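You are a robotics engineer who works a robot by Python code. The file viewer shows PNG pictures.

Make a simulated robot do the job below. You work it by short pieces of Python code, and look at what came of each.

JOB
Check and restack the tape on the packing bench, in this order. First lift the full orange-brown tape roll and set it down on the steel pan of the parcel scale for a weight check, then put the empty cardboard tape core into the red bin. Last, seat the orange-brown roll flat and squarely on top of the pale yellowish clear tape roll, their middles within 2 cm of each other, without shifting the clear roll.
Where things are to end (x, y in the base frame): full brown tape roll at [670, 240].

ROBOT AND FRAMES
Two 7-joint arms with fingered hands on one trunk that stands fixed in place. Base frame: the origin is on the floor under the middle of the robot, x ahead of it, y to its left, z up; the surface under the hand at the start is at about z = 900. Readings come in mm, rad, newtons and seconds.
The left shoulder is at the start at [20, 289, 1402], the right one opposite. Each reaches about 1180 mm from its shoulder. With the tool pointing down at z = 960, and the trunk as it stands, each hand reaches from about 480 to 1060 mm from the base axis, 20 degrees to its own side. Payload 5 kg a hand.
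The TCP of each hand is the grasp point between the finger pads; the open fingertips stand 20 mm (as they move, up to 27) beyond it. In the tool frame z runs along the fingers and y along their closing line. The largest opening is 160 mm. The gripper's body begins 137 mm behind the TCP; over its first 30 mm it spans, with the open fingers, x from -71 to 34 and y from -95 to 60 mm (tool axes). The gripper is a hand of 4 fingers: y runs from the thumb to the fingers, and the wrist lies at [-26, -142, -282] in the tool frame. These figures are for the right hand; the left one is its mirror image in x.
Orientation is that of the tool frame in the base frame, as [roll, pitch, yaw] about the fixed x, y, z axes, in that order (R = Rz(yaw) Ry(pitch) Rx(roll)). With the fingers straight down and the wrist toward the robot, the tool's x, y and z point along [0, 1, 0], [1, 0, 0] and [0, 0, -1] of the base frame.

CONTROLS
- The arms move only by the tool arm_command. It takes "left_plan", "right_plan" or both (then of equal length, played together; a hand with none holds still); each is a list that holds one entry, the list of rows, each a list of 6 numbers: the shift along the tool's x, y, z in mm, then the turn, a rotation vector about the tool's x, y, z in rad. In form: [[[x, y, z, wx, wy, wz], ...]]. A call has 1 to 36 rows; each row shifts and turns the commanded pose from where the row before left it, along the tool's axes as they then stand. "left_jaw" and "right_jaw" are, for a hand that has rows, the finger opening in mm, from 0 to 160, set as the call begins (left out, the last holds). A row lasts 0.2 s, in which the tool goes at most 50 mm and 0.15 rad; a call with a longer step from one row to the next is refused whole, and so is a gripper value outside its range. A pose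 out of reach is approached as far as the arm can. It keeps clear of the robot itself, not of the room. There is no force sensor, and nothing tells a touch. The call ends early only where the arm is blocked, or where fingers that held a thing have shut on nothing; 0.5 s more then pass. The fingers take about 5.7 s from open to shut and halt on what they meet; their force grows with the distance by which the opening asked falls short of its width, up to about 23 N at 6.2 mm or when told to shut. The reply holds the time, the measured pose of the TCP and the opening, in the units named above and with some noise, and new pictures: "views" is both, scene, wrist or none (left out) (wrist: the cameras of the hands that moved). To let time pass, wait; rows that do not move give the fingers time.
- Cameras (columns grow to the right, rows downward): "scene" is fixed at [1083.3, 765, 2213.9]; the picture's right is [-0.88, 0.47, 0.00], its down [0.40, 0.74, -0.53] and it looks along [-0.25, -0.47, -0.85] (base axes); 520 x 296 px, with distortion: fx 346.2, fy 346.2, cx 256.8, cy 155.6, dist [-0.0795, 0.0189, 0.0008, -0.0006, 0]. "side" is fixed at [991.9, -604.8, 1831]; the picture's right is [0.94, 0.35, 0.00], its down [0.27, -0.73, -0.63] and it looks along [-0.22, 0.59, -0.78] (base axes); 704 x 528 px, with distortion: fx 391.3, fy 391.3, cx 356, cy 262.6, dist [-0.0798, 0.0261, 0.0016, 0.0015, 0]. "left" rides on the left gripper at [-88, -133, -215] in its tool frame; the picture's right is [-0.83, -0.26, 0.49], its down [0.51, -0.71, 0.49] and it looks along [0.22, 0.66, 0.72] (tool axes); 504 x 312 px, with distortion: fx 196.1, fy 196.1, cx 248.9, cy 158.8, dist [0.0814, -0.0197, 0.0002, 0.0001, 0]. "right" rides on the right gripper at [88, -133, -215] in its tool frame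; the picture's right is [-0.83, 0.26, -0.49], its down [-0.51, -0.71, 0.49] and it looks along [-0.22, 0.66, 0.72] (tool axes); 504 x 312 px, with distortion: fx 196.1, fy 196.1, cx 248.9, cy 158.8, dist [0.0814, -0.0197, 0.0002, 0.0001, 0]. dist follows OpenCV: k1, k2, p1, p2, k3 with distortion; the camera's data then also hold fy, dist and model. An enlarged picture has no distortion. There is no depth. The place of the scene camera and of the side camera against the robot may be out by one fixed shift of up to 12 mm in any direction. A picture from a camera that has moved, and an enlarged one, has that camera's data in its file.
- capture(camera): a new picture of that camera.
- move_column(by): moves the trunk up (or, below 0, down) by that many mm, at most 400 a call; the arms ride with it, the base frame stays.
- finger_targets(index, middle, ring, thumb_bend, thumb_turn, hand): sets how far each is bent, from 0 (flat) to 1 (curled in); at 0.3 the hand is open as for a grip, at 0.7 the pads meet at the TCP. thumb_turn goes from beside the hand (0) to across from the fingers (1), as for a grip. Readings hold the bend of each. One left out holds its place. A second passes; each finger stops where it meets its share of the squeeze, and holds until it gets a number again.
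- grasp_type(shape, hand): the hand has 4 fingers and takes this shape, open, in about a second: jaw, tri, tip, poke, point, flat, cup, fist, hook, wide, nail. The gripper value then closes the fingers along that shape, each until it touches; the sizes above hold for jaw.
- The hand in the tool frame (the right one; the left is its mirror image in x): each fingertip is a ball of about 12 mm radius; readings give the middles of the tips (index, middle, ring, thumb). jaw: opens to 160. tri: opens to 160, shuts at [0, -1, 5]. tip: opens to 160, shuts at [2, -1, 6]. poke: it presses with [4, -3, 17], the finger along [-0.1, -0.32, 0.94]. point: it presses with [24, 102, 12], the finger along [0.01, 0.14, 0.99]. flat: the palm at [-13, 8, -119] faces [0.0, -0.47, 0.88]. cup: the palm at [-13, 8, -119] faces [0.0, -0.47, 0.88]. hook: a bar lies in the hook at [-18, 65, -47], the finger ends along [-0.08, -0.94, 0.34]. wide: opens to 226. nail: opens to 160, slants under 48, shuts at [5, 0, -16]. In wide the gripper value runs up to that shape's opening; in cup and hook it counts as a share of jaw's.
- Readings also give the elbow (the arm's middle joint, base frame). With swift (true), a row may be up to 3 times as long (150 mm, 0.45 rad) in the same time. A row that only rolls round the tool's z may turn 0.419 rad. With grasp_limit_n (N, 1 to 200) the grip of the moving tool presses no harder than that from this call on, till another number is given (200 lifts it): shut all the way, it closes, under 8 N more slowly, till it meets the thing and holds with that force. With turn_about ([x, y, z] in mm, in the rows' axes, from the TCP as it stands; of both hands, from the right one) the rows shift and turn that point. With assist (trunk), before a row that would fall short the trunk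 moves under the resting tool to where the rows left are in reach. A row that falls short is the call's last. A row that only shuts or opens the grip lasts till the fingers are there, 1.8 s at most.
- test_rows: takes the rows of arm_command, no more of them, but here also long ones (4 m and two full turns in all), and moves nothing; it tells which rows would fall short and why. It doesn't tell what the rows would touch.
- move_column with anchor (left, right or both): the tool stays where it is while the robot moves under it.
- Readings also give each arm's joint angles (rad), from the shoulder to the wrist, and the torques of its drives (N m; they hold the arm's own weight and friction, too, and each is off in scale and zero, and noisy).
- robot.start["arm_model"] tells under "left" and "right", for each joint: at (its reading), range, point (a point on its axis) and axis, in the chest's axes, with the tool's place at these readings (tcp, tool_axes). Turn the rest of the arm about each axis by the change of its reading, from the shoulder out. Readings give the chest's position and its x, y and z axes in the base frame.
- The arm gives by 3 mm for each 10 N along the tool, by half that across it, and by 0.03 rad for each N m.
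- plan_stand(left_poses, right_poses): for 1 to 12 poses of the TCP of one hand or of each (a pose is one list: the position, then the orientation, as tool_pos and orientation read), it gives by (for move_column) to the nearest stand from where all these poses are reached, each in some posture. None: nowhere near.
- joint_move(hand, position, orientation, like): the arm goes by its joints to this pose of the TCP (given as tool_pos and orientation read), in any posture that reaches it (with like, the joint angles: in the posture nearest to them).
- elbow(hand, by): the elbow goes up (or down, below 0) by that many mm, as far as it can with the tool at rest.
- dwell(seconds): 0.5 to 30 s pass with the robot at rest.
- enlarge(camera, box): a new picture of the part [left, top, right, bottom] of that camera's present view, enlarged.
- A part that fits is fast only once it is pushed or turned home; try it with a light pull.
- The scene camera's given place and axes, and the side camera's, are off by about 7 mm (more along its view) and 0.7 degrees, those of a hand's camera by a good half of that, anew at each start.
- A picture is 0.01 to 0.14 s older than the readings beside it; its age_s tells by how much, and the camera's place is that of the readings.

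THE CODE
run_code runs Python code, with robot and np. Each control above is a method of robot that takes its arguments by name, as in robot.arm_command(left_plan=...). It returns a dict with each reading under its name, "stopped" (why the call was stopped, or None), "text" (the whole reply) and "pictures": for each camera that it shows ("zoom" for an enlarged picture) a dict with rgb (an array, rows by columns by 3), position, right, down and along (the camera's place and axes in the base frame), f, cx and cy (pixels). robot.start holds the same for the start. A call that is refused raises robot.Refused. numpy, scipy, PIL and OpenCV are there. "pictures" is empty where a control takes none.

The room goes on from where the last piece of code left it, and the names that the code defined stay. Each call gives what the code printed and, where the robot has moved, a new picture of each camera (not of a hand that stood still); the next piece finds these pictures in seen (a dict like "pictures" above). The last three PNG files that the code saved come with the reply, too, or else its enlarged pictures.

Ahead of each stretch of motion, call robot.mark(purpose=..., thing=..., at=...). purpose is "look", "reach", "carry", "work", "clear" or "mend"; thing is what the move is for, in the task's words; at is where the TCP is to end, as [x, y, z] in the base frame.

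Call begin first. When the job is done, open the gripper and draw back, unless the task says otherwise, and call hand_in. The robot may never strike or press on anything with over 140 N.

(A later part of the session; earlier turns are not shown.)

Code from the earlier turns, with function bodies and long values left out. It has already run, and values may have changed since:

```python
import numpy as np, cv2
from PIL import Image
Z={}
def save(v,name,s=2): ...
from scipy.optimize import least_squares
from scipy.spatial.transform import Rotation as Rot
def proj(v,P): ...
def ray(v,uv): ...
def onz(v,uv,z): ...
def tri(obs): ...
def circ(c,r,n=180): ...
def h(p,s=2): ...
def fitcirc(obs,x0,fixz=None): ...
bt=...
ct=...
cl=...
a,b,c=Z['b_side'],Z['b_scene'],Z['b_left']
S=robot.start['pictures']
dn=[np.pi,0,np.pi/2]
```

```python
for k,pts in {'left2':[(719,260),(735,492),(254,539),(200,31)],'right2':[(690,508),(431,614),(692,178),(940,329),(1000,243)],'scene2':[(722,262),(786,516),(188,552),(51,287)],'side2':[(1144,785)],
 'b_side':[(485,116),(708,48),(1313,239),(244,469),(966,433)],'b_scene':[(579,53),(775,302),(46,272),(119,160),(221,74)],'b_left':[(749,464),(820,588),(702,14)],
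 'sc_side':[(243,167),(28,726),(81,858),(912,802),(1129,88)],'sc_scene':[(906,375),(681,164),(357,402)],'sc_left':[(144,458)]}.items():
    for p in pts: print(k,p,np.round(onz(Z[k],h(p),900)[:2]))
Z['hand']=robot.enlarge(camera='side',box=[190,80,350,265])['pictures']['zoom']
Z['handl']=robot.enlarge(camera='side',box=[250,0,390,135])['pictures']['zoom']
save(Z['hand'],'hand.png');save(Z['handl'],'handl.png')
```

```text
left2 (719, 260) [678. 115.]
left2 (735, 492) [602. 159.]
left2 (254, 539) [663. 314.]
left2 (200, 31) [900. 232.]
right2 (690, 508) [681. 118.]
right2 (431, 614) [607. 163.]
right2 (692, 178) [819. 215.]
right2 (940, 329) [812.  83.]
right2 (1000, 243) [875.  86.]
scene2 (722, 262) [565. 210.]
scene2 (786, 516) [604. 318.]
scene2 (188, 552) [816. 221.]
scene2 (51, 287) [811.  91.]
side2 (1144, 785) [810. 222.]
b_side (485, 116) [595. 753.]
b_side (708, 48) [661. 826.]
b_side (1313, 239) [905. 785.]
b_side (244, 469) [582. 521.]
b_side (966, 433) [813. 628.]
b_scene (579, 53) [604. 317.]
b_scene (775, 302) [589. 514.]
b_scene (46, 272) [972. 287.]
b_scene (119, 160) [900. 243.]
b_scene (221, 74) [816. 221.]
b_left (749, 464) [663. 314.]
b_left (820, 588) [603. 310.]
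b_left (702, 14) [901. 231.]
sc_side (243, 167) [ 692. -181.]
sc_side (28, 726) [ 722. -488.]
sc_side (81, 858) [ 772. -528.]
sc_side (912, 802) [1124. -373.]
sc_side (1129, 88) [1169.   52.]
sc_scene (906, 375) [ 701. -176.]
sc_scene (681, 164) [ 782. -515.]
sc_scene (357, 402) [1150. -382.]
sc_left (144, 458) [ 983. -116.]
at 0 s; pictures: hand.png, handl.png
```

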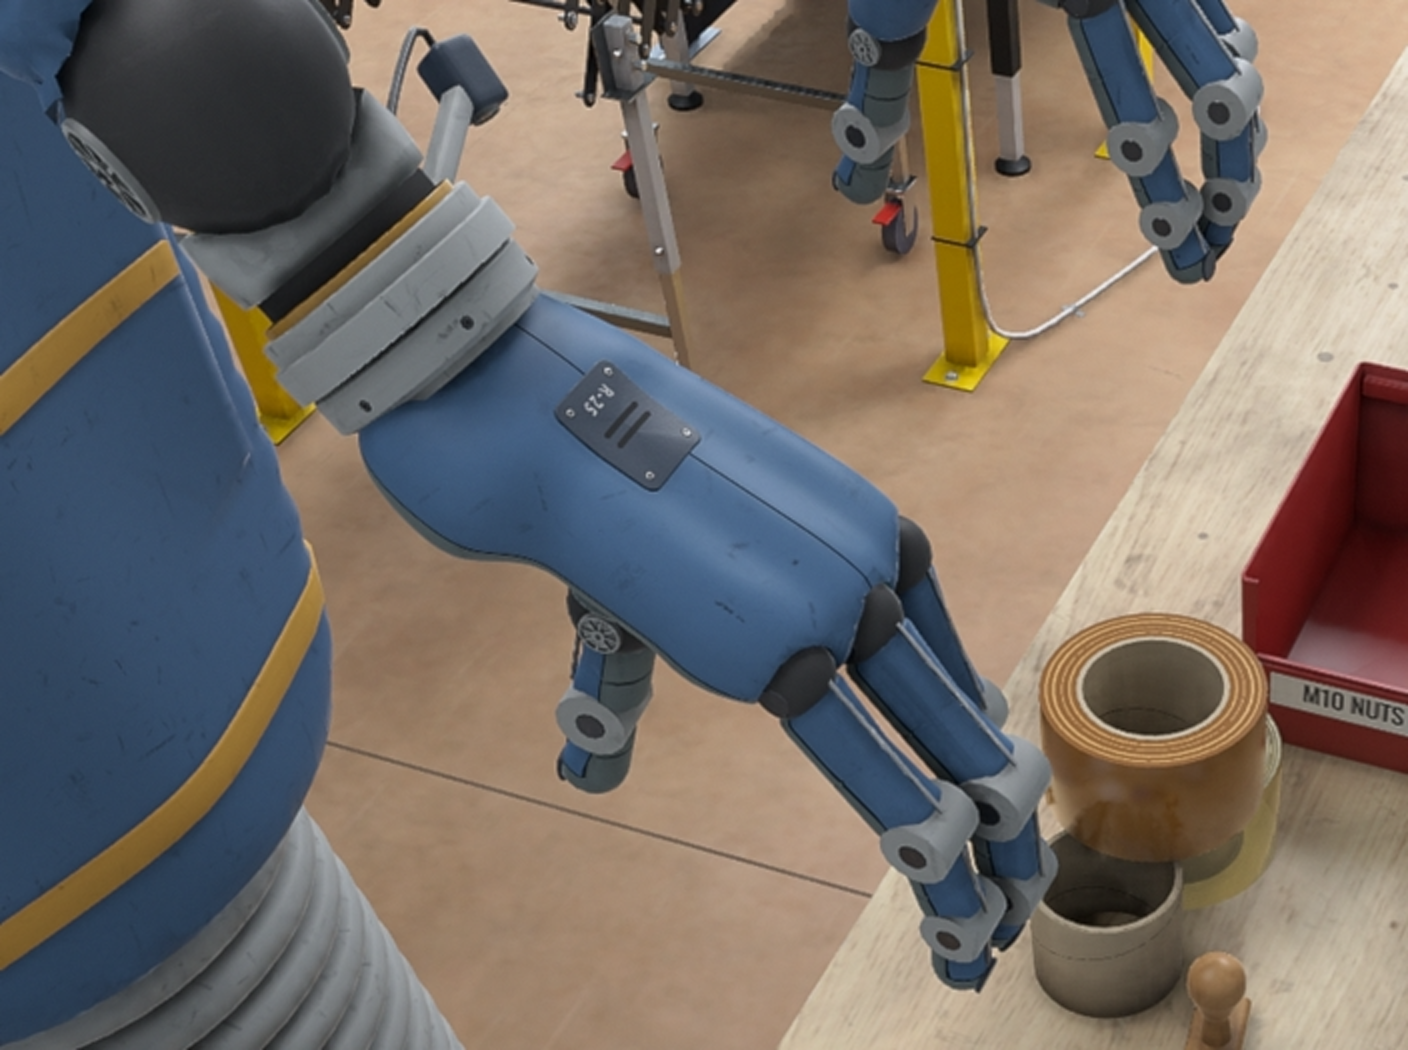

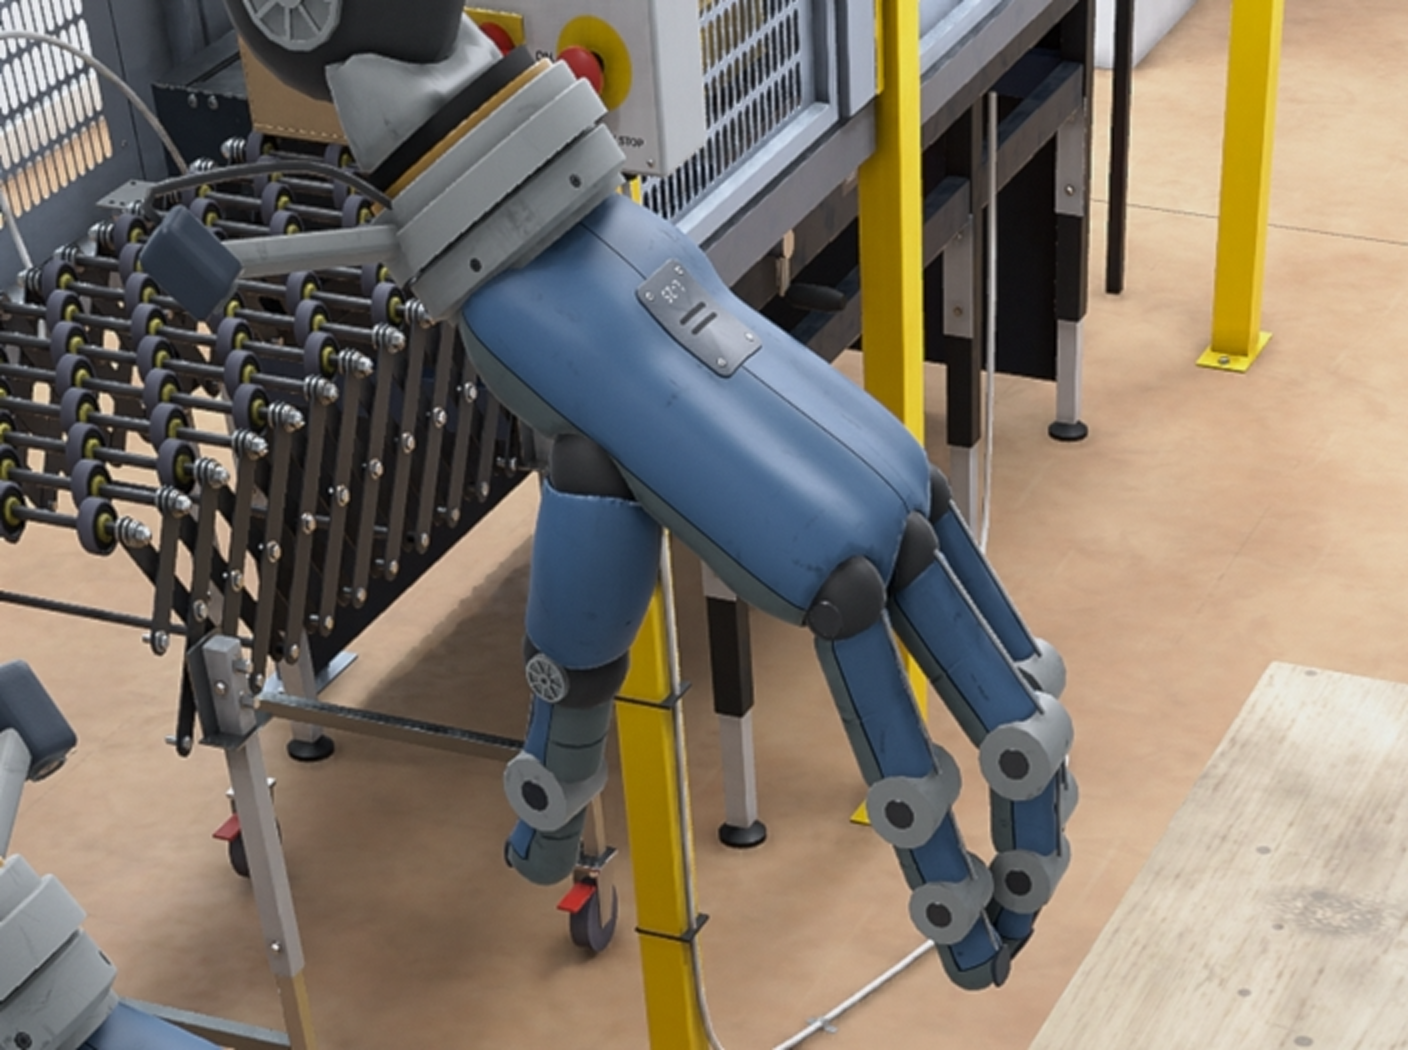

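```python
camof=lambda k:'side' if ('side' in k or k.startswith('hand')) else 'scene' if 'scene' in k else 'left' if 'left' in k else 'right'
PT={ # name:(obs, on table)
'k1':([('left2',(719,260)),('right2',(690,508))],'t'),
'k2':([('left2',(735,492)),('right2',(431,614))],'t'),
'k3':([('left2',(200,31)),('b_scene',(119,160))],'t'),
'k4':([('right2',(692,178)),('scene2',(188,552)),('side2',(1144,785))],'t'),
'k5':([('right2',(940,329)),('scene2',(51,287))],'t'),
'k6':([('scene2',(786,516)),('b_left',(820,588))],'t'),
'k7':([('b_side',(244,469)),('b_scene',(775,302))],'t'),
'k8':([('sc_side',(243,167)),('sc_scene',(906,375))],'t'),
'k9':([('sc_side',(81,858)),('sc_scene',(681,164))],'t'),
'p1':([('sc_side',(526,133)),('sc_scene',(738,392)),('sc_left',(471,300))],'p'),
'p2':([('sc_side',(951,270)),('sc_scene',(486,498)),('sc_left',(108,142))],'p'),
'p3':([('sc_side',(277,754)),('sc_scene',(603,155))],'p'),
'p4':([('sc_side',(808,972)),('sc_scene',(367,243))],'p'),
'T':([('sc_side',(267,520)),('sc_scene',(700,231))],None),
'b1':([('b_side',(325,550)),('b_scene',(515,46)),('b_left',(596,352))],'b'),
'b2':([('b_side',(806,660)),('b_scene',(302,155)),('b_left',(489,88))],'b'),
'b3':([('b_side',(556,127)),('b_scene',(741,383))],'b'),
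'b4':([('b_side',(994,218)),('b_scene',(515,512))],'b'),
'lip':([('b_side',(750,800)),('b_scene',(318,182)),('b_left',(545,160))],None),
'stamp':([('side2',(770,903)),('scene2',(180,163)),('right2',(876,350))],None)}
cams=['side','scene','left','right']
def corr(v,d):
    R=Rot.from_rotvec(d[3:]/1000).as_matrix();w=dict(v)
    w['position']=v['position']+d[:3]
    for a in('right','down','along'):w[a]=R@v[a]
    return w
names=list(PT)
P0=np.array([tri([(Z[k],h(p)) for k,p in PT[n][0]])[0] for n in names])
def unpack(x): return x[:24].reshape(4,6),x[24:24+3*len(names)].reshape(-1,3),x[-15:-12],x[-12:].reshape(3,4)
def f(x):
    D,P,zs,C=unpack(x);out=[]
    V={k:corr(Z[k],D[cams.index(camof(k))]) for k in Z}
    for i,c in enumerate(cams):
        sp,sr=(7,8) if i<2 else (2.5,4.5)
        out+=list(D[i,:3]/sp)+list(D[i,3:]/sr)
    for n,p in zip(names,P):
        for k,uv in PT[n][0]:
            v=V[k];e=(proj(v,p)[0]-h(uv))*((p-v['position'])@v['along'])/v['f']
            out+=list(e/(0.5 if PT[n][1]=='t' else 1.0))
        if PT[n][1]: out.append((p[2]-zs['tpb'.index(PT[n][1])])/0.2)
    out.append((zs[0]-900)/2)
    for c,ob in zip(C,(bt,ct,cl)):
        for k in ob:
            for p in ob[k]:
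                q=onz(V[k],p,c[2]);out.append((np.hypot(*(q[:2]-c[:2]))-c[3])/1.0)
    return np.array(out)
x0=np.r_[np.zeros(24),P0.ravel(),900,997,1027,671,208,1045,61,671,132,973,42,670,240,972,60]
r=least_squares(f,x0);D,P,zs,C=unpack(r.x)
np.set_printoptions(suppress=True,precision=1)
print(np.sqrt(np.mean(r.fun**2)));print(D);print(zs);print(C)
for n,p in zip(names,P):print(n,p)
DC=dict(zip(cams,D));PW=dict(zip(names,P))
def Rm(o):return Rot.from_euler('xyz',o).as_matrix()
for hand,k in (('right','hand'),('left','handl')):
    tips=np.array(robot.start[hand+'_tool_pos'])+np.array(robot.start[hand+'_fingertips'])@Rm(robot.start[hand+'_orientation']).T
    im=cv2.resize(Z[k]['rgb'],None,fx=2,fy=2,interpolation=cv2.INTER_CUBIC)
    v=corr(Z[k],DC['side'])
    for t in tips:
        u=proj(v,t)[0]*2+.5;rad=12*v['f']*2/((t-v['position'])@v['along'])
        cv2.circle(im,tuple(int(a) for a in u),int(rad),(255,0,0),1)
    Image.fromarray(im).save(k+'.png')
```

```text
0.5228772575562299
[[-2.3 -3.5 -9.6  1.8 -3.1 -2.7]
 [-1.1  0.7  6.4 -5.3 -3.7 -5.5]
 [ 2.2  0.1 -1.1  2.6  1.4  3.2]
 [-1.7  0.3  0.7 -3.1  1.6  1.8]]
[ 900.5 1002.8 1024. ]
[[ 671.4  205.4 1043.5   61.2]
 [ 671.6  129.4  970.7   41.8]
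 [ 671.3  236.9  971.9   61.1]]
k1 [678.2 117.2 900.5]
k2 [603.2 161.  900.5]
k3 [899.7 234.6 900.5]
k4 [815.4 213.1 900.5]
k5 [808.9  82.  900.5]
k6 [603.3 311.8 900.6]
k7 [589.8 509.3 900.5]
k8 [ 697.4 -186.7  900.5]
k9 [ 775.8 -530.3  900.6]
p1 [ 859.2 -164.8 1002.8]
p2 [1080.8 -164.3 1002.8]
p3 [ 857.9 -476.4 1002.8]
p4 [1082.5 -475.8 1002.8]
T [ 807.2 -381.1  964.8]
b1 [ 678.6  332.1 1024. ]
b2 [ 823.4  332.2 1024.1]
b3 [ 678.3  561.4 1024. ]
b4 [ 823.2  561.4 1024.1]
lip [812.7 331.9 969.8]
stamp [750.7  88.  960.7]
at 0 s; pictures: hand.png, handl.png
```

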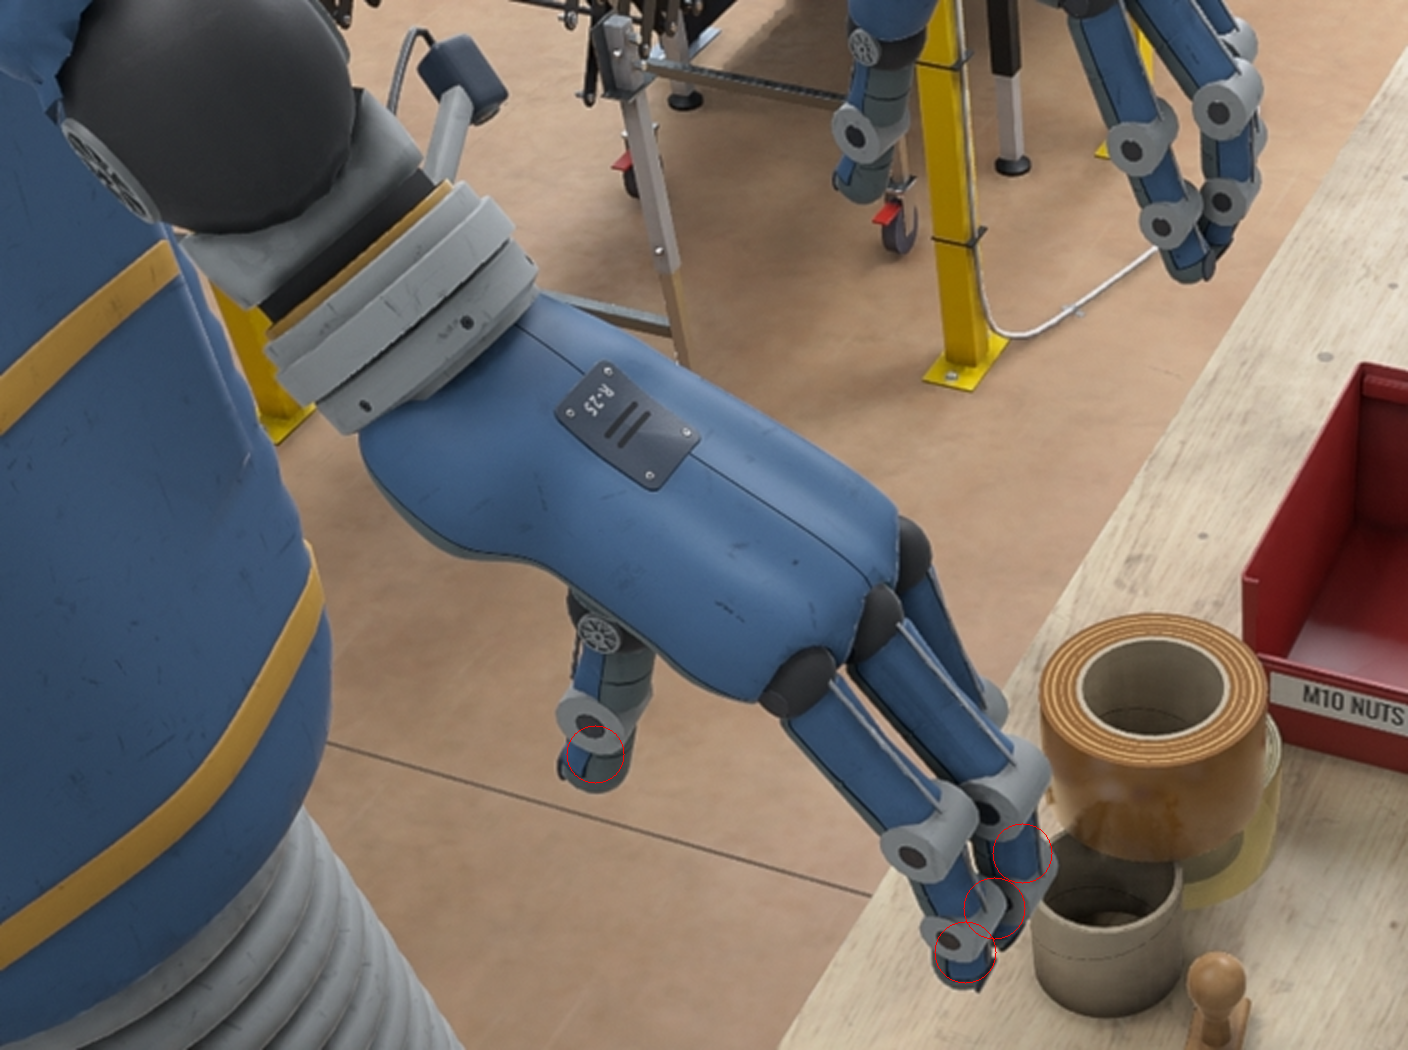

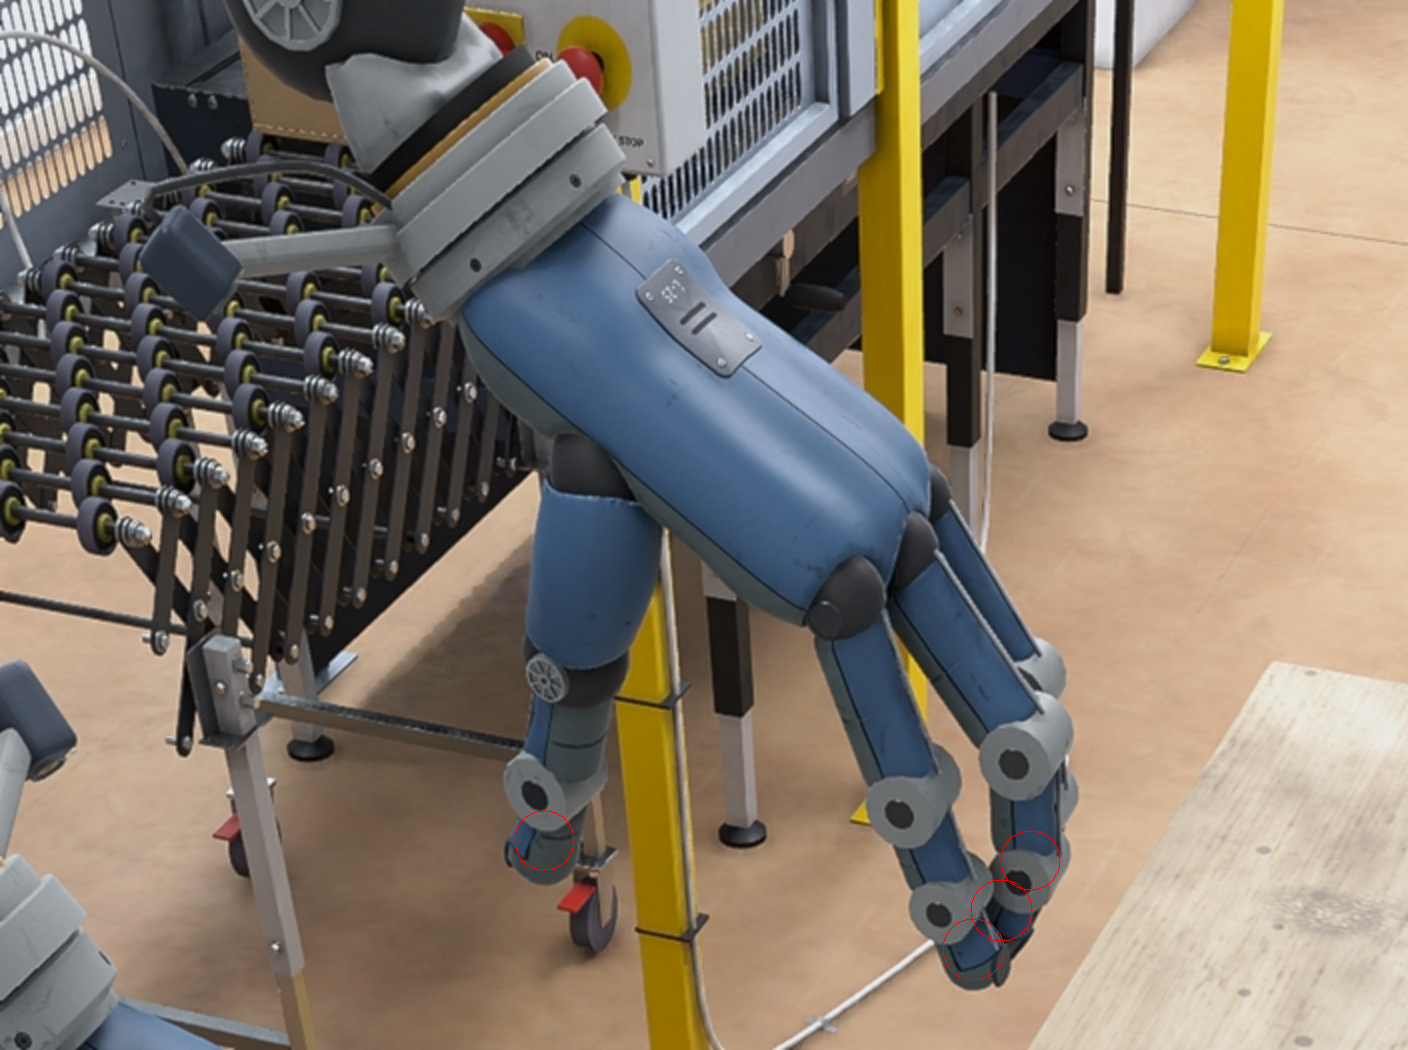

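```python
from scipy.ndimage import gaussian_filter1d
def Ry(deg): return Rm([np.pi,0,np.pi/2+np.radians(deg)])
last=robot.start
def pose(hand): return np.array(last[hand+'_tool_pos'],float),Rm(last[hand+'_orientation'])
def yawof(R): return np.degrees(np.arctan2(R[1,1],R[0,1]))
def path(wps,blend=40,vmax=42,v0=10,v1=8,acc=10):
    # wps: [x,y,z,yaw deg]; rounded corners, trapezoid speed (mm per row)
    W=np.array(wps,float);sc=np.array([1,1,1,5.5])
    nrm=lambda d:np.maximum(np.linalg.norm(d[...,:3],axis=-1),np.abs(d[...,3])*5.5)
    bl=blend if hasattr(blend,'__len__') else [blend]*len(W)
    pts=[W[0]]
    for i in range(1,len(W)-1):
        a=W[i-1]-W[i];b=W[i+1]-W[i]
        la=min(bl[i-1],nrm(a)*(0.5 if i>1 else 1));lb=min(bl[i-1],nrm(b)*(0.5 if i<len(W)-2 else 1))
        A=W[i]+a/nrm(a)*la;B=W[i]+b/nrm(b)*lb
        for t in np.linspace(0,1,20):pts.append((1-t)**2*A+2*t*(1-t)*W[i]+t*t*B)
    pts.append(W[-1]);pts=np.array(pts)
    s=np.r_[0,np.cumsum(nrm(np.diff(pts,axis=0))+1e-9)];L=s[-1]
    g=np.linspace(0,L,2000);v=np.minimum(vmax,np.minimum(np.sqrt(v0**2+2*acc*g),np.sqrt(v1**2+2*acc*(L-g))))
    t=np.r_[0,np.cumsum(np.diff(g)/((v[1:]+v[:-1])/2))];n=max(1,int(np.ceil(t[-1])))
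    ss=np.interp(np.linspace(0,t[-1],n+1)[1:],t,g)
    return np.array([np.interp(ss,s,pts[:,j]) for j in range(4)]).T
CMD={hd:(pose(hd)[0],Ry(0)) for hd in('left','right')}
def cur(hand): p,R=CMD[hand];return list(p)+[yawof(R)]
def rows(hand,Q,start=None):
    p,R=start or CMD[hand];out=[]
    for q in Q:
        R2=Ry(q[3]);p2=np.array(q[:3],float)
        out.append([float(a) for a in np.r_[R.T@(p2-p),Rot.from_matrix(R.T@R2).as_rotvec()]]);p,R=p2,R2
    return out
def show(r,hand):
    print('stopped',r['stopped'],'t',r['time'])
    for k in('tool_pos','orientation','finger_gap','bend','fingertips','joint angles','joint torques','elbow'):print(' ',k,list(r[hand+'_'+k]) if hasattr(r[hand+'_'+k],'__len__') and k!='fingertips' and not isinstance(r[hand+'_'+k],np.ndarray) else np.array(r[hand+'_'+k]).tolist())
def go(hand,Q,**kw):
    global last
    r=robot.arm_command(**{hand+'_plan':[rows(hand,Q)]},**kw);last=r
    CMD[hand]=(np.array(Q[-1][:3],float),Ry(Q[-1][3]));show(r,hand);print('  cmd',np.array(Q[-1]))
    return r
def tcp_for(c,z,yaw,ox,oy=0):
    R=Ry(yaw);p=np.array([c[0],c[1],z])-R[:,0]*ox-R[:,1]*oy;return list(p)+[yaw]
BR=(671.4,205.4);CL=(671.3,236.9);CO=(671.6,129.4);PAN=(955,-315)
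for yw in (25,35,45):
    Q=[tcp_for(BR,1110,yw,-10),tcp_for(BR,1022,yw,-10),tcp_for(BR,1130,yw,-10),tcp_for(PAN,1130,0,-10),tcp_for(PAN,1052,0,-10),tcp_for(PAN,1130,0,-10),tcp_for(CL,1130,yw,-10),tcp_for(CL,1022,yw,-10)]
    print(yw,robot.test_rows(right_plan=[rows('right',Q)])['text'])
for yb in (-85,85):
    Q=[tcp_for(CO,1060,15,4),tcp_for(CO,960,15,4),tcp_for(CO,1120,15,4),tcp_for((750,445),1120,yb,4),tcp_for((750,445),965,yb,4)]
    print(yb,robot.test_rows(left_plan=[rows('left',Q)])['text'])
```

```text
25 every row is in reach
right fingertips at the last pose, as now bent (base frame): [[743.0, 293.0, 1019.0], [757.0, 266.0, 1018.0], [770.0, 241.0, 1024.0], [581.0, 205.0, 1021.0]]
35 every row is in reach
right fingertips at the last pose, as now bent (base frame): [[732.0, 305.0, 1019.0], [750.0, 281.0, 1018.0], [768.0, 258.0, 1024.0], [588.0, 190.0, 1021.0]]
45 every row is in reach
right fingertips at the last pose, as now bent (base frame): [[719.0, 315.0, 1019.0], [741.0, 294.0, 1018.0], [762.0, 275.0, 1024.0], [597.0, 177.0, 1021.0]]
-85 every row is in reach
left fingertips at the last pose, as now bent (base frame): [[741.0, 352.0, 961.0], [771.0, 354.0, 960.0], [800.0, 355.0, 966.0], [736.0, 536.0, 963.0]]
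85 every row is in reach
left fingertips at the last pose, as now bent (base frame): [[771.0, 533.0, 961.0], [741.0, 537.0, 960.0], [712.0, 541.0, 966.0], [744.0, 351.0, 963.0]]
at 0 s; pictures: scene, side
```

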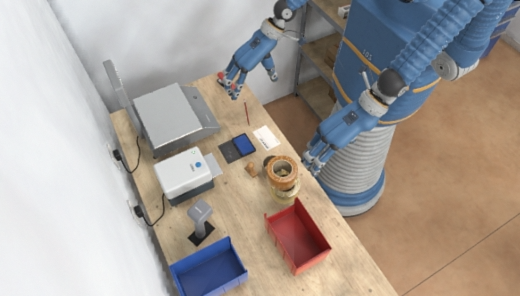

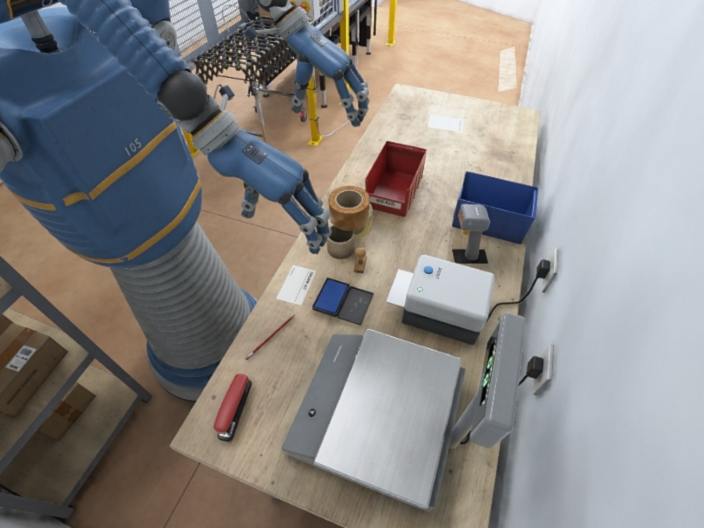

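```python
G=tcp_for(BR,1022,35,-10)
Q=path([cur('right'),tcp_for(BR,1125,35,-10),G],blend=50,v1=6,acc=5)
print(len(Q));print(Q)
t=robot.test_rows(right_plan=[rows('right',Q)])['text'];print(t)
if t.startswith('every row'):
    robot.mark(purpose='reach',thing='full orange-brown tape roll',at=[float(a) for a in G[:3]])
    go('right',Q)
def zoom(cam,P,rad,name=None,circles=(),s=2):
    v=robot.capture(camera=cam)['pictures'][cam]
    u=proj(v,P)[0];d=(np.array(P)-v['position'])@v['along'];r=rad*v['f']/d
    H,W=v['rgb'].shape[:2]
    box=[int(max(0,u[0]-r)),int(max(0,u[1]-r)),int(min(W,u[0]+r)),int(min(H,u[1]+r))]
    z=robot.enlarge(camera=cam,box=box)['pictures']['zoom']
    if cam in('side','scene'): z=corr(z,DC[cam])
    else:
        R0=np.c_[S[cam]['right'],S[cam]['down'],S[cam]['along']];R1=np.c_[z['right'],z['down'],z['along']];M=R1@R0.T
        z=corr(z,np.r_[M@DC[cam][:3],M@DC[cam][3:]])
    im=cv2.resize(z['rgb'],None,fx=s,fy=s,interpolation=cv2.INTER_CUBIC)
    for c,rr in circles:
        for p in proj(z,circ(c,rr,60)): cv2.circle(im,tuple(int(round(a)) for a in (p+.5)*s-.5),1,(0,255,0),-1)
    Image.fromarray(im).save((name or cam)+'_z.png');return z
cs=[((*BR,1043.5),61.2),((*CL,972),61.1),((*CO,971),41.8)]
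for cam in('right','left','scene'): zoom(cam,(*BR,1010),130,circles=cs)
```

```text
16
[[ 636.   -78.3 1212.     1.3]
 [ 637.6  -62.7 1207.4    3.1]
 [ 639.6  -42.8 1201.5    5.4]
 [ 642.1  -18.6 1194.3    8.2]
 [ 645.     9.9 1185.7   11.5]
 [ 648.3   42.8 1175.9   15.3]
 [ 652.1   79.8 1164.9   19.6]
 [ 656.   118.  1153.5   24. ]
 [ 659.8  155.4 1142.4   28.3]
 [ 663.   187.7 1129.2   32. ]
 [ 665.   207.4 1106.4   34.3]
 [ 665.6  213.4 1081.1   35. ]
 [ 665.7  213.6 1059.5   35. ]
 [ 665.7  213.6 1042.5   35. ]
 [ 665.7  213.6 1030.    35. ]
 [ 665.7  213.6 1022.    35. ]]
every row is in reach
right fingertips at the last pose, as now bent (base frame): [[732.0, 273.0, 1019.0], [750.0, 249.0, 1018.0], [767.0, 226.0, 1024.0], [587.0, 159.0, 1021.0]]
stopped None t 3.9
  tool_pos [667.0, 214.9, 1023.3]
  orientation [-3.141, 0.001, 2.181]
  finger_gap 159.9
  bend [0.3, 0.3, 0.3, 0.3, 0.97]
  fingertips [[11.1, 90.9, 5.0], [-19.4, 92.0, 5.7], [-48.0, 93.2, 0.1], [0.1, -93.2, 2.5]]
  joint angles [2.199, -0.403, 0.508, 1.513, -1.712, -0.159, 1.593]
  joint torques [34.74, 23.44, 5.18, -18.99, -0.38, 0.27, 0.14]
  elbow [365.2, -96.3, 1616.3]
  cmd [ 665.7  213.6 1022.    35. ]
at 4 s; pictures: scene, right, side, right_z.png, left_z.png, scene_z.png
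```

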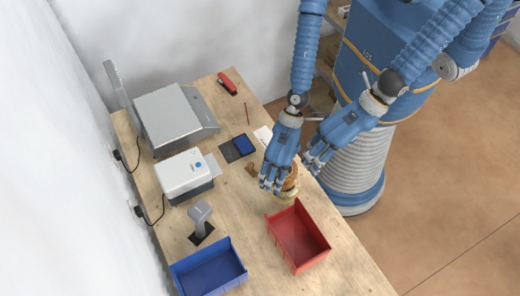

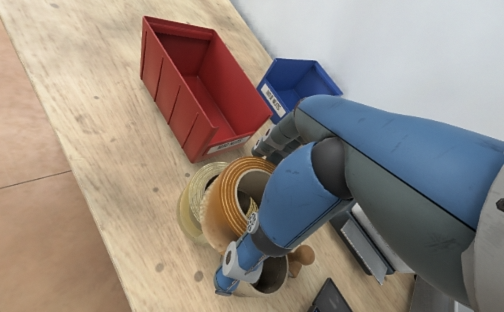

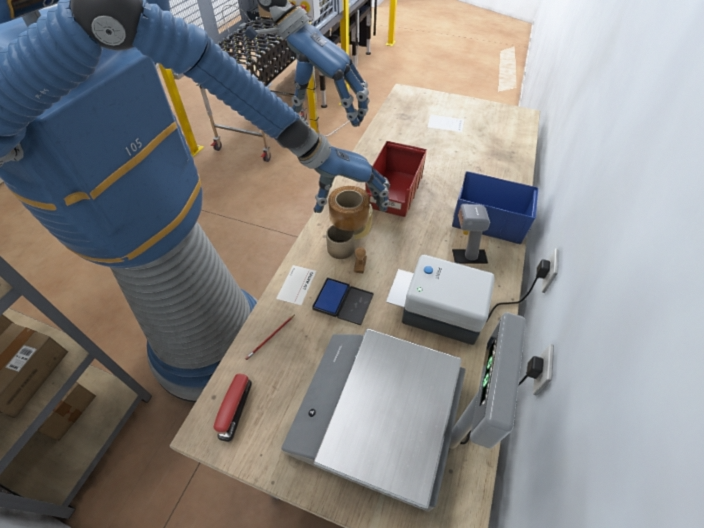

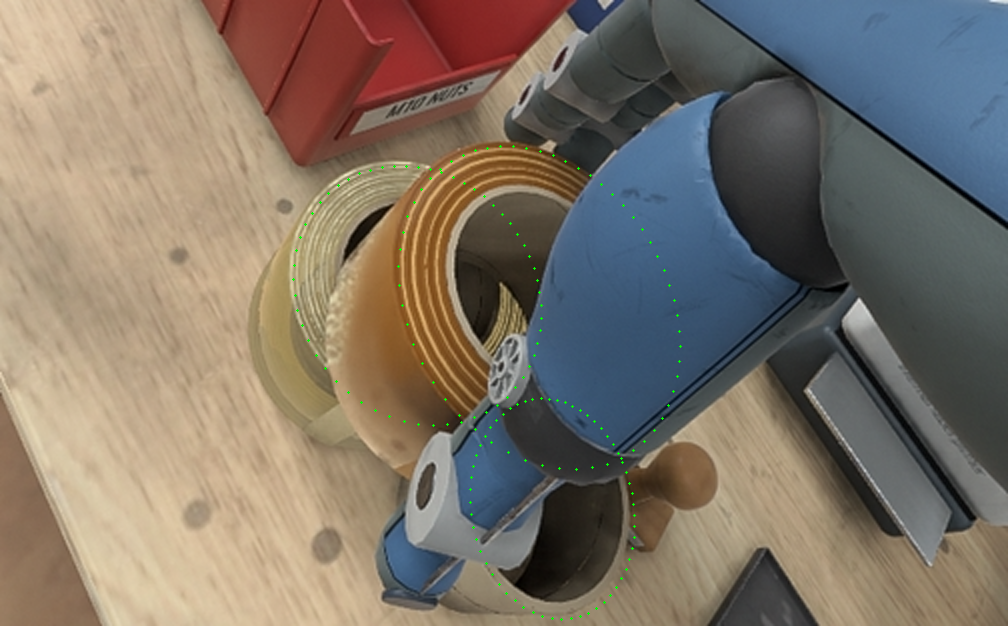

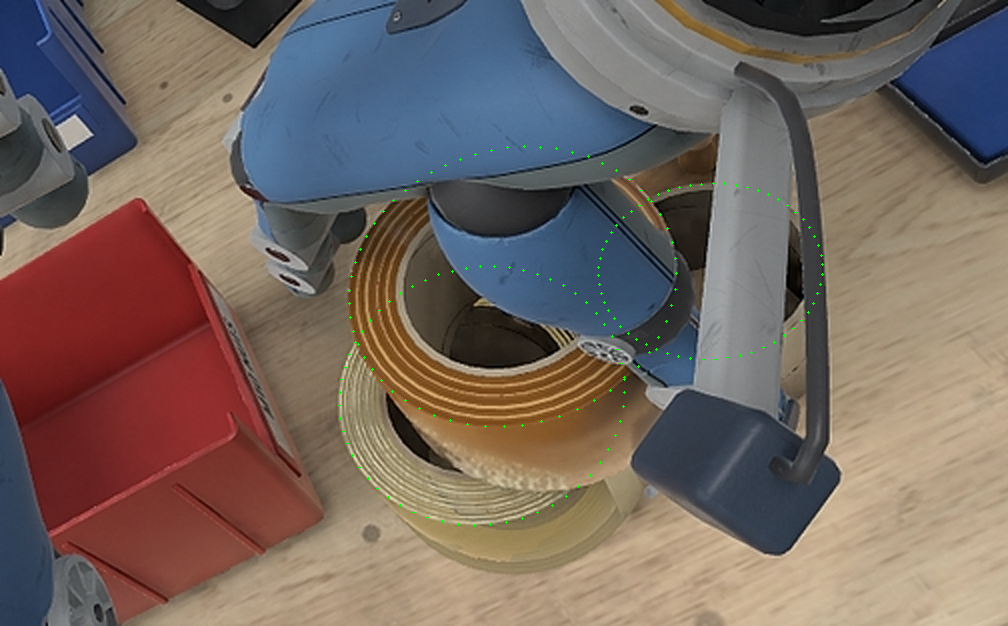

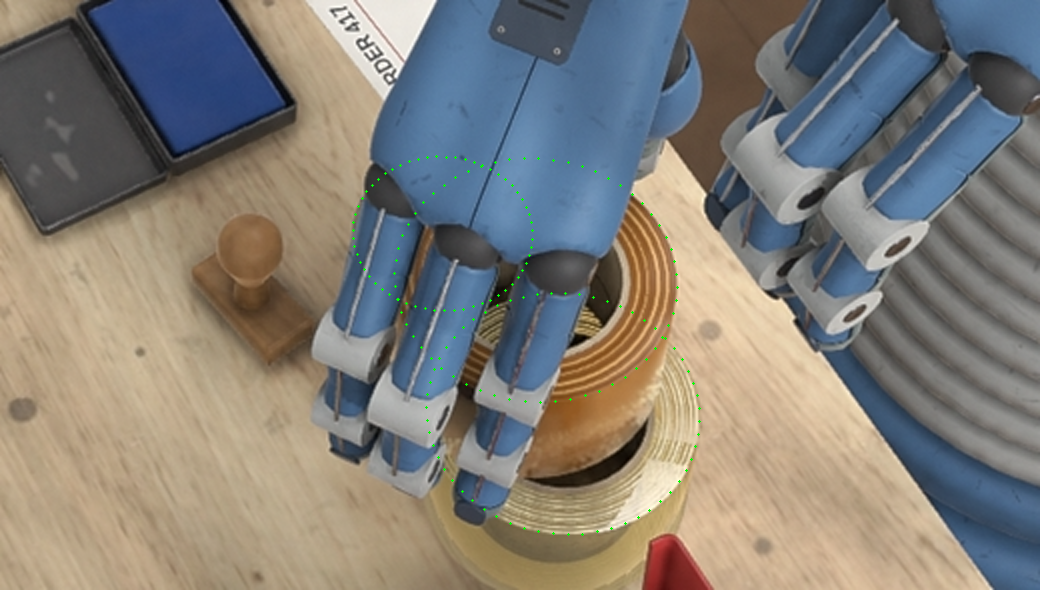

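```python
go('right',[cur('right')],right_jaw=0)
for cam in('right','side','scene'): zoom(cam,(*BR,1010),130,circles=cs)
```

```text
stopped None t 6.4
  tool_pos [667.0, 215.1, 1022.9]
  orientation [-3.139, 0.001, 2.181]
  finger_gap 117.0
  bend [0.41, 0.41, 0.44, 0.41, 0.99]
  fingertips [[10.8, 68.6, 5.6], [-19.5, 70.8, 5.7], [-47.8, 65.8, -0.4], [-0.3, -71.2, 5.0]]
  joint angles [2.199, -0.403, 0.508, 1.513, -1.705, -0.157, 1.588]
  joint torques [36.13, 23.77, 5.14, -18.2, -0.21, 0.37, -0.04]
  elbow [365.2, -96.3, 1616.3]
  cmd [ 665.7  213.6 1022.    35. ]
at 6 s; pictures: scene, right, side, right_z.png, side_z.png, scene_z.png
```

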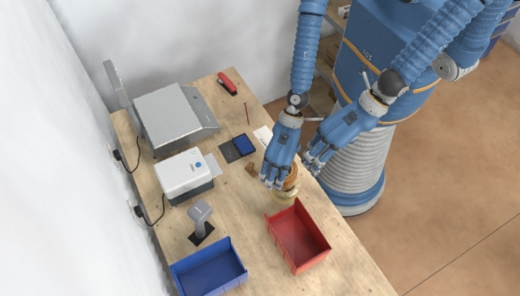

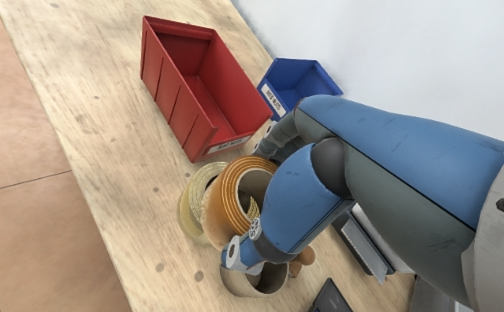

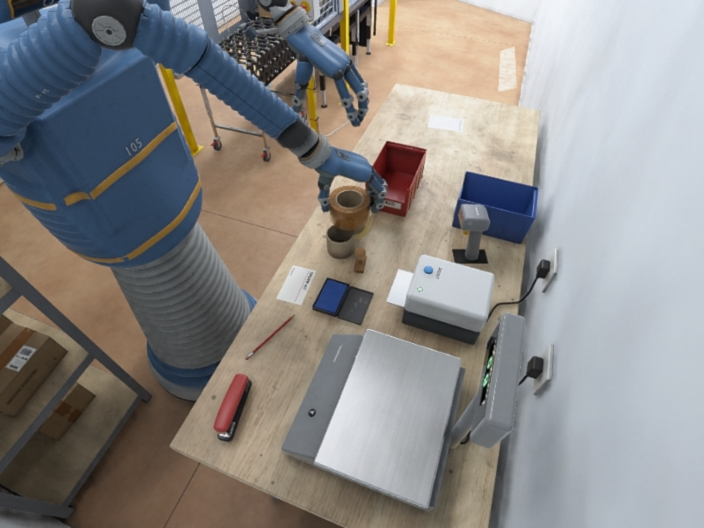

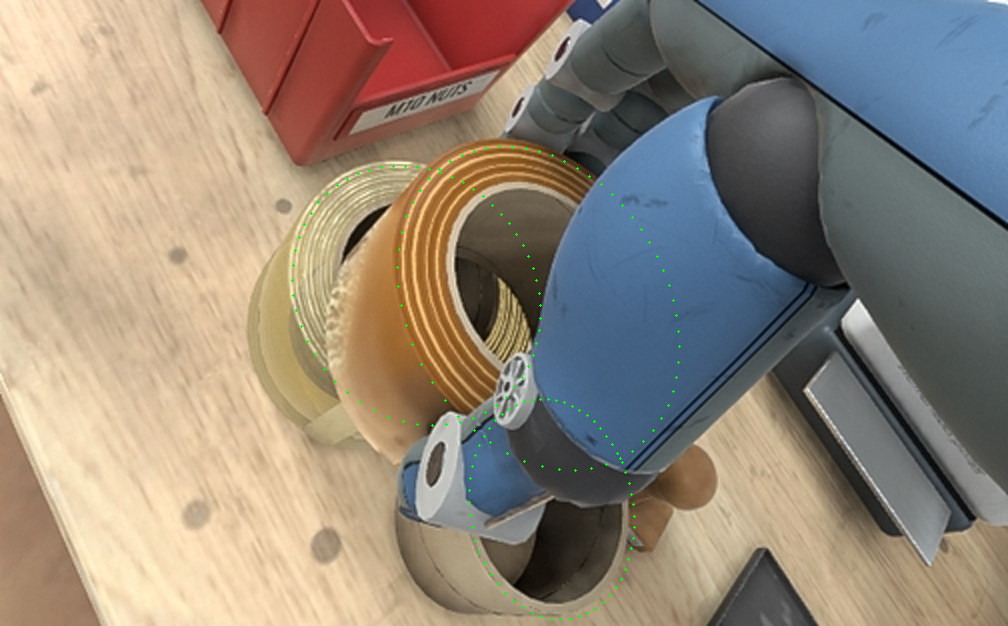

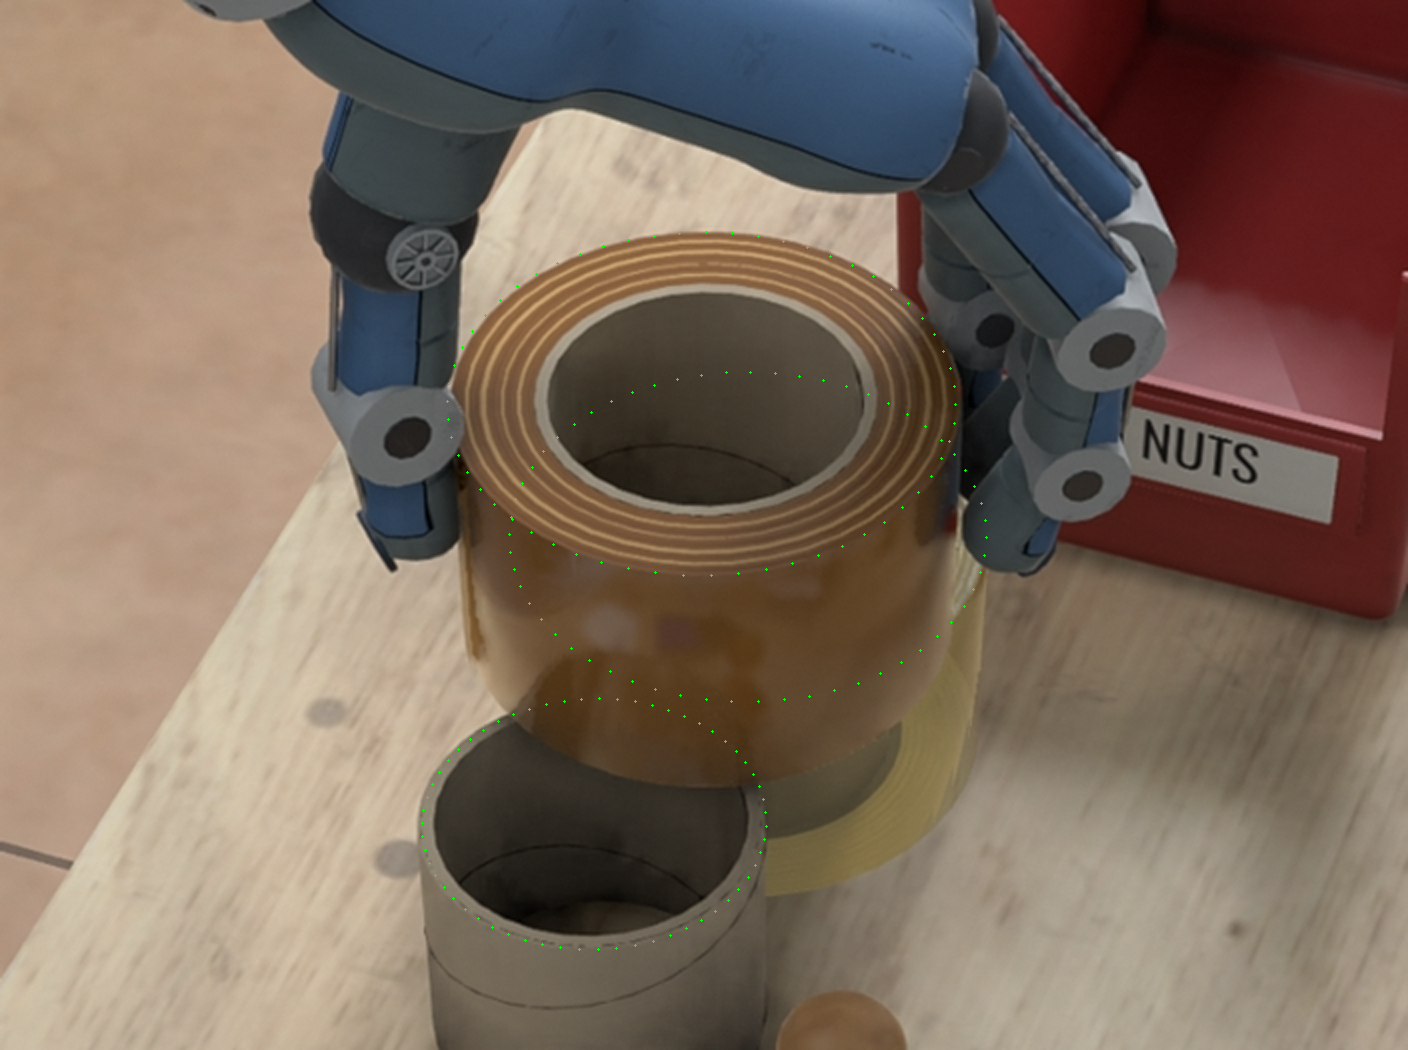

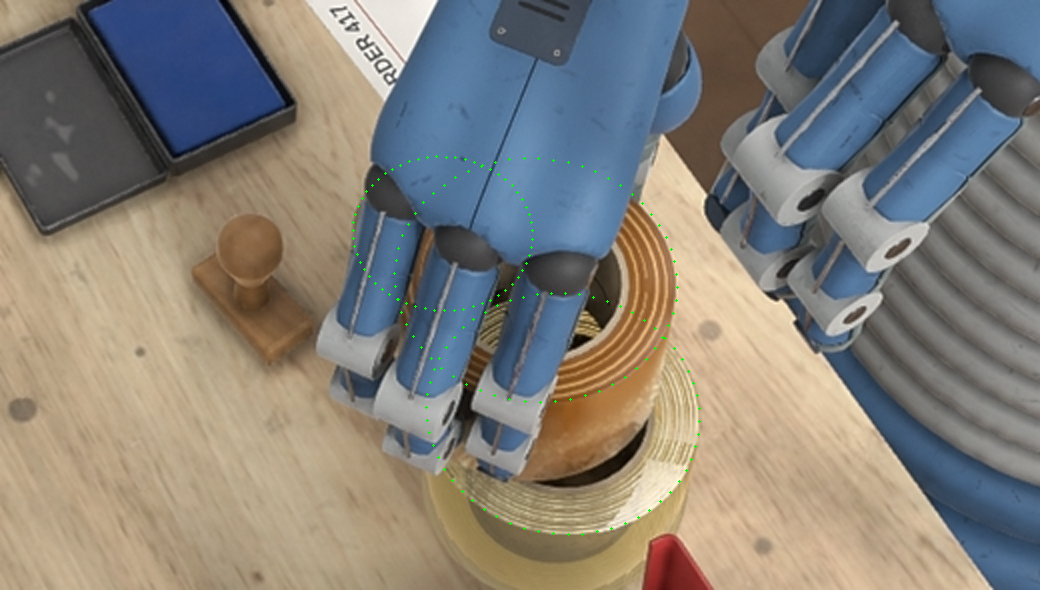

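```python
GP=tcp_for(PAN,1053,5,-10)
robot.mark(purpose='carry',thing='full orange-brown tape roll to the steel pan of the parcel scale',at=[float(a) for a in GP[:3]])
go('right',path([cur('right'),tcp_for(BR,1062,35,-10)],v0=4,v1=12,acc=4))
dz=last['right_tool_pos'][2]-1022.9
cs2=[((*BR,1043.5+dz),61.2),((*BR,972+dz),61.2),((*CL,972),61.1),((*CO,971),41.8)]
for cam in('right','side','left'): zoom(cam,(*BR,1030),130,circles=cs2)
```

```text
stopped None t 8.6
  tool_pos [664.5, 211.8, 1065.3]
  orientation [-3.141, 0.002, 2.182]
  finger_gap 117.0
  bend [0.42, 0.41, 0.44, 0.41, 0.99]
  fingertips [[10.8, 68.6, 5.6], [-19.5, 70.8, 5.7], [-47.8, 65.8, -0.4], [-0.3, -71.2, 5.0]]
  joint angles [2.178, -0.244, 0.686, 1.546, -1.625, -0.332, 1.351]
  joint torques [37.49, 22.2, 11.56, -20.51, -0.95, 1.3, 0.14]
  elbow [385.3, -159.5, 1624.5]
  cmd [ 665.7  213.6 1062.    35. ]
at 9 s; pictures: scene, right, side, right_z.png, side_z.png, left_z.png
```

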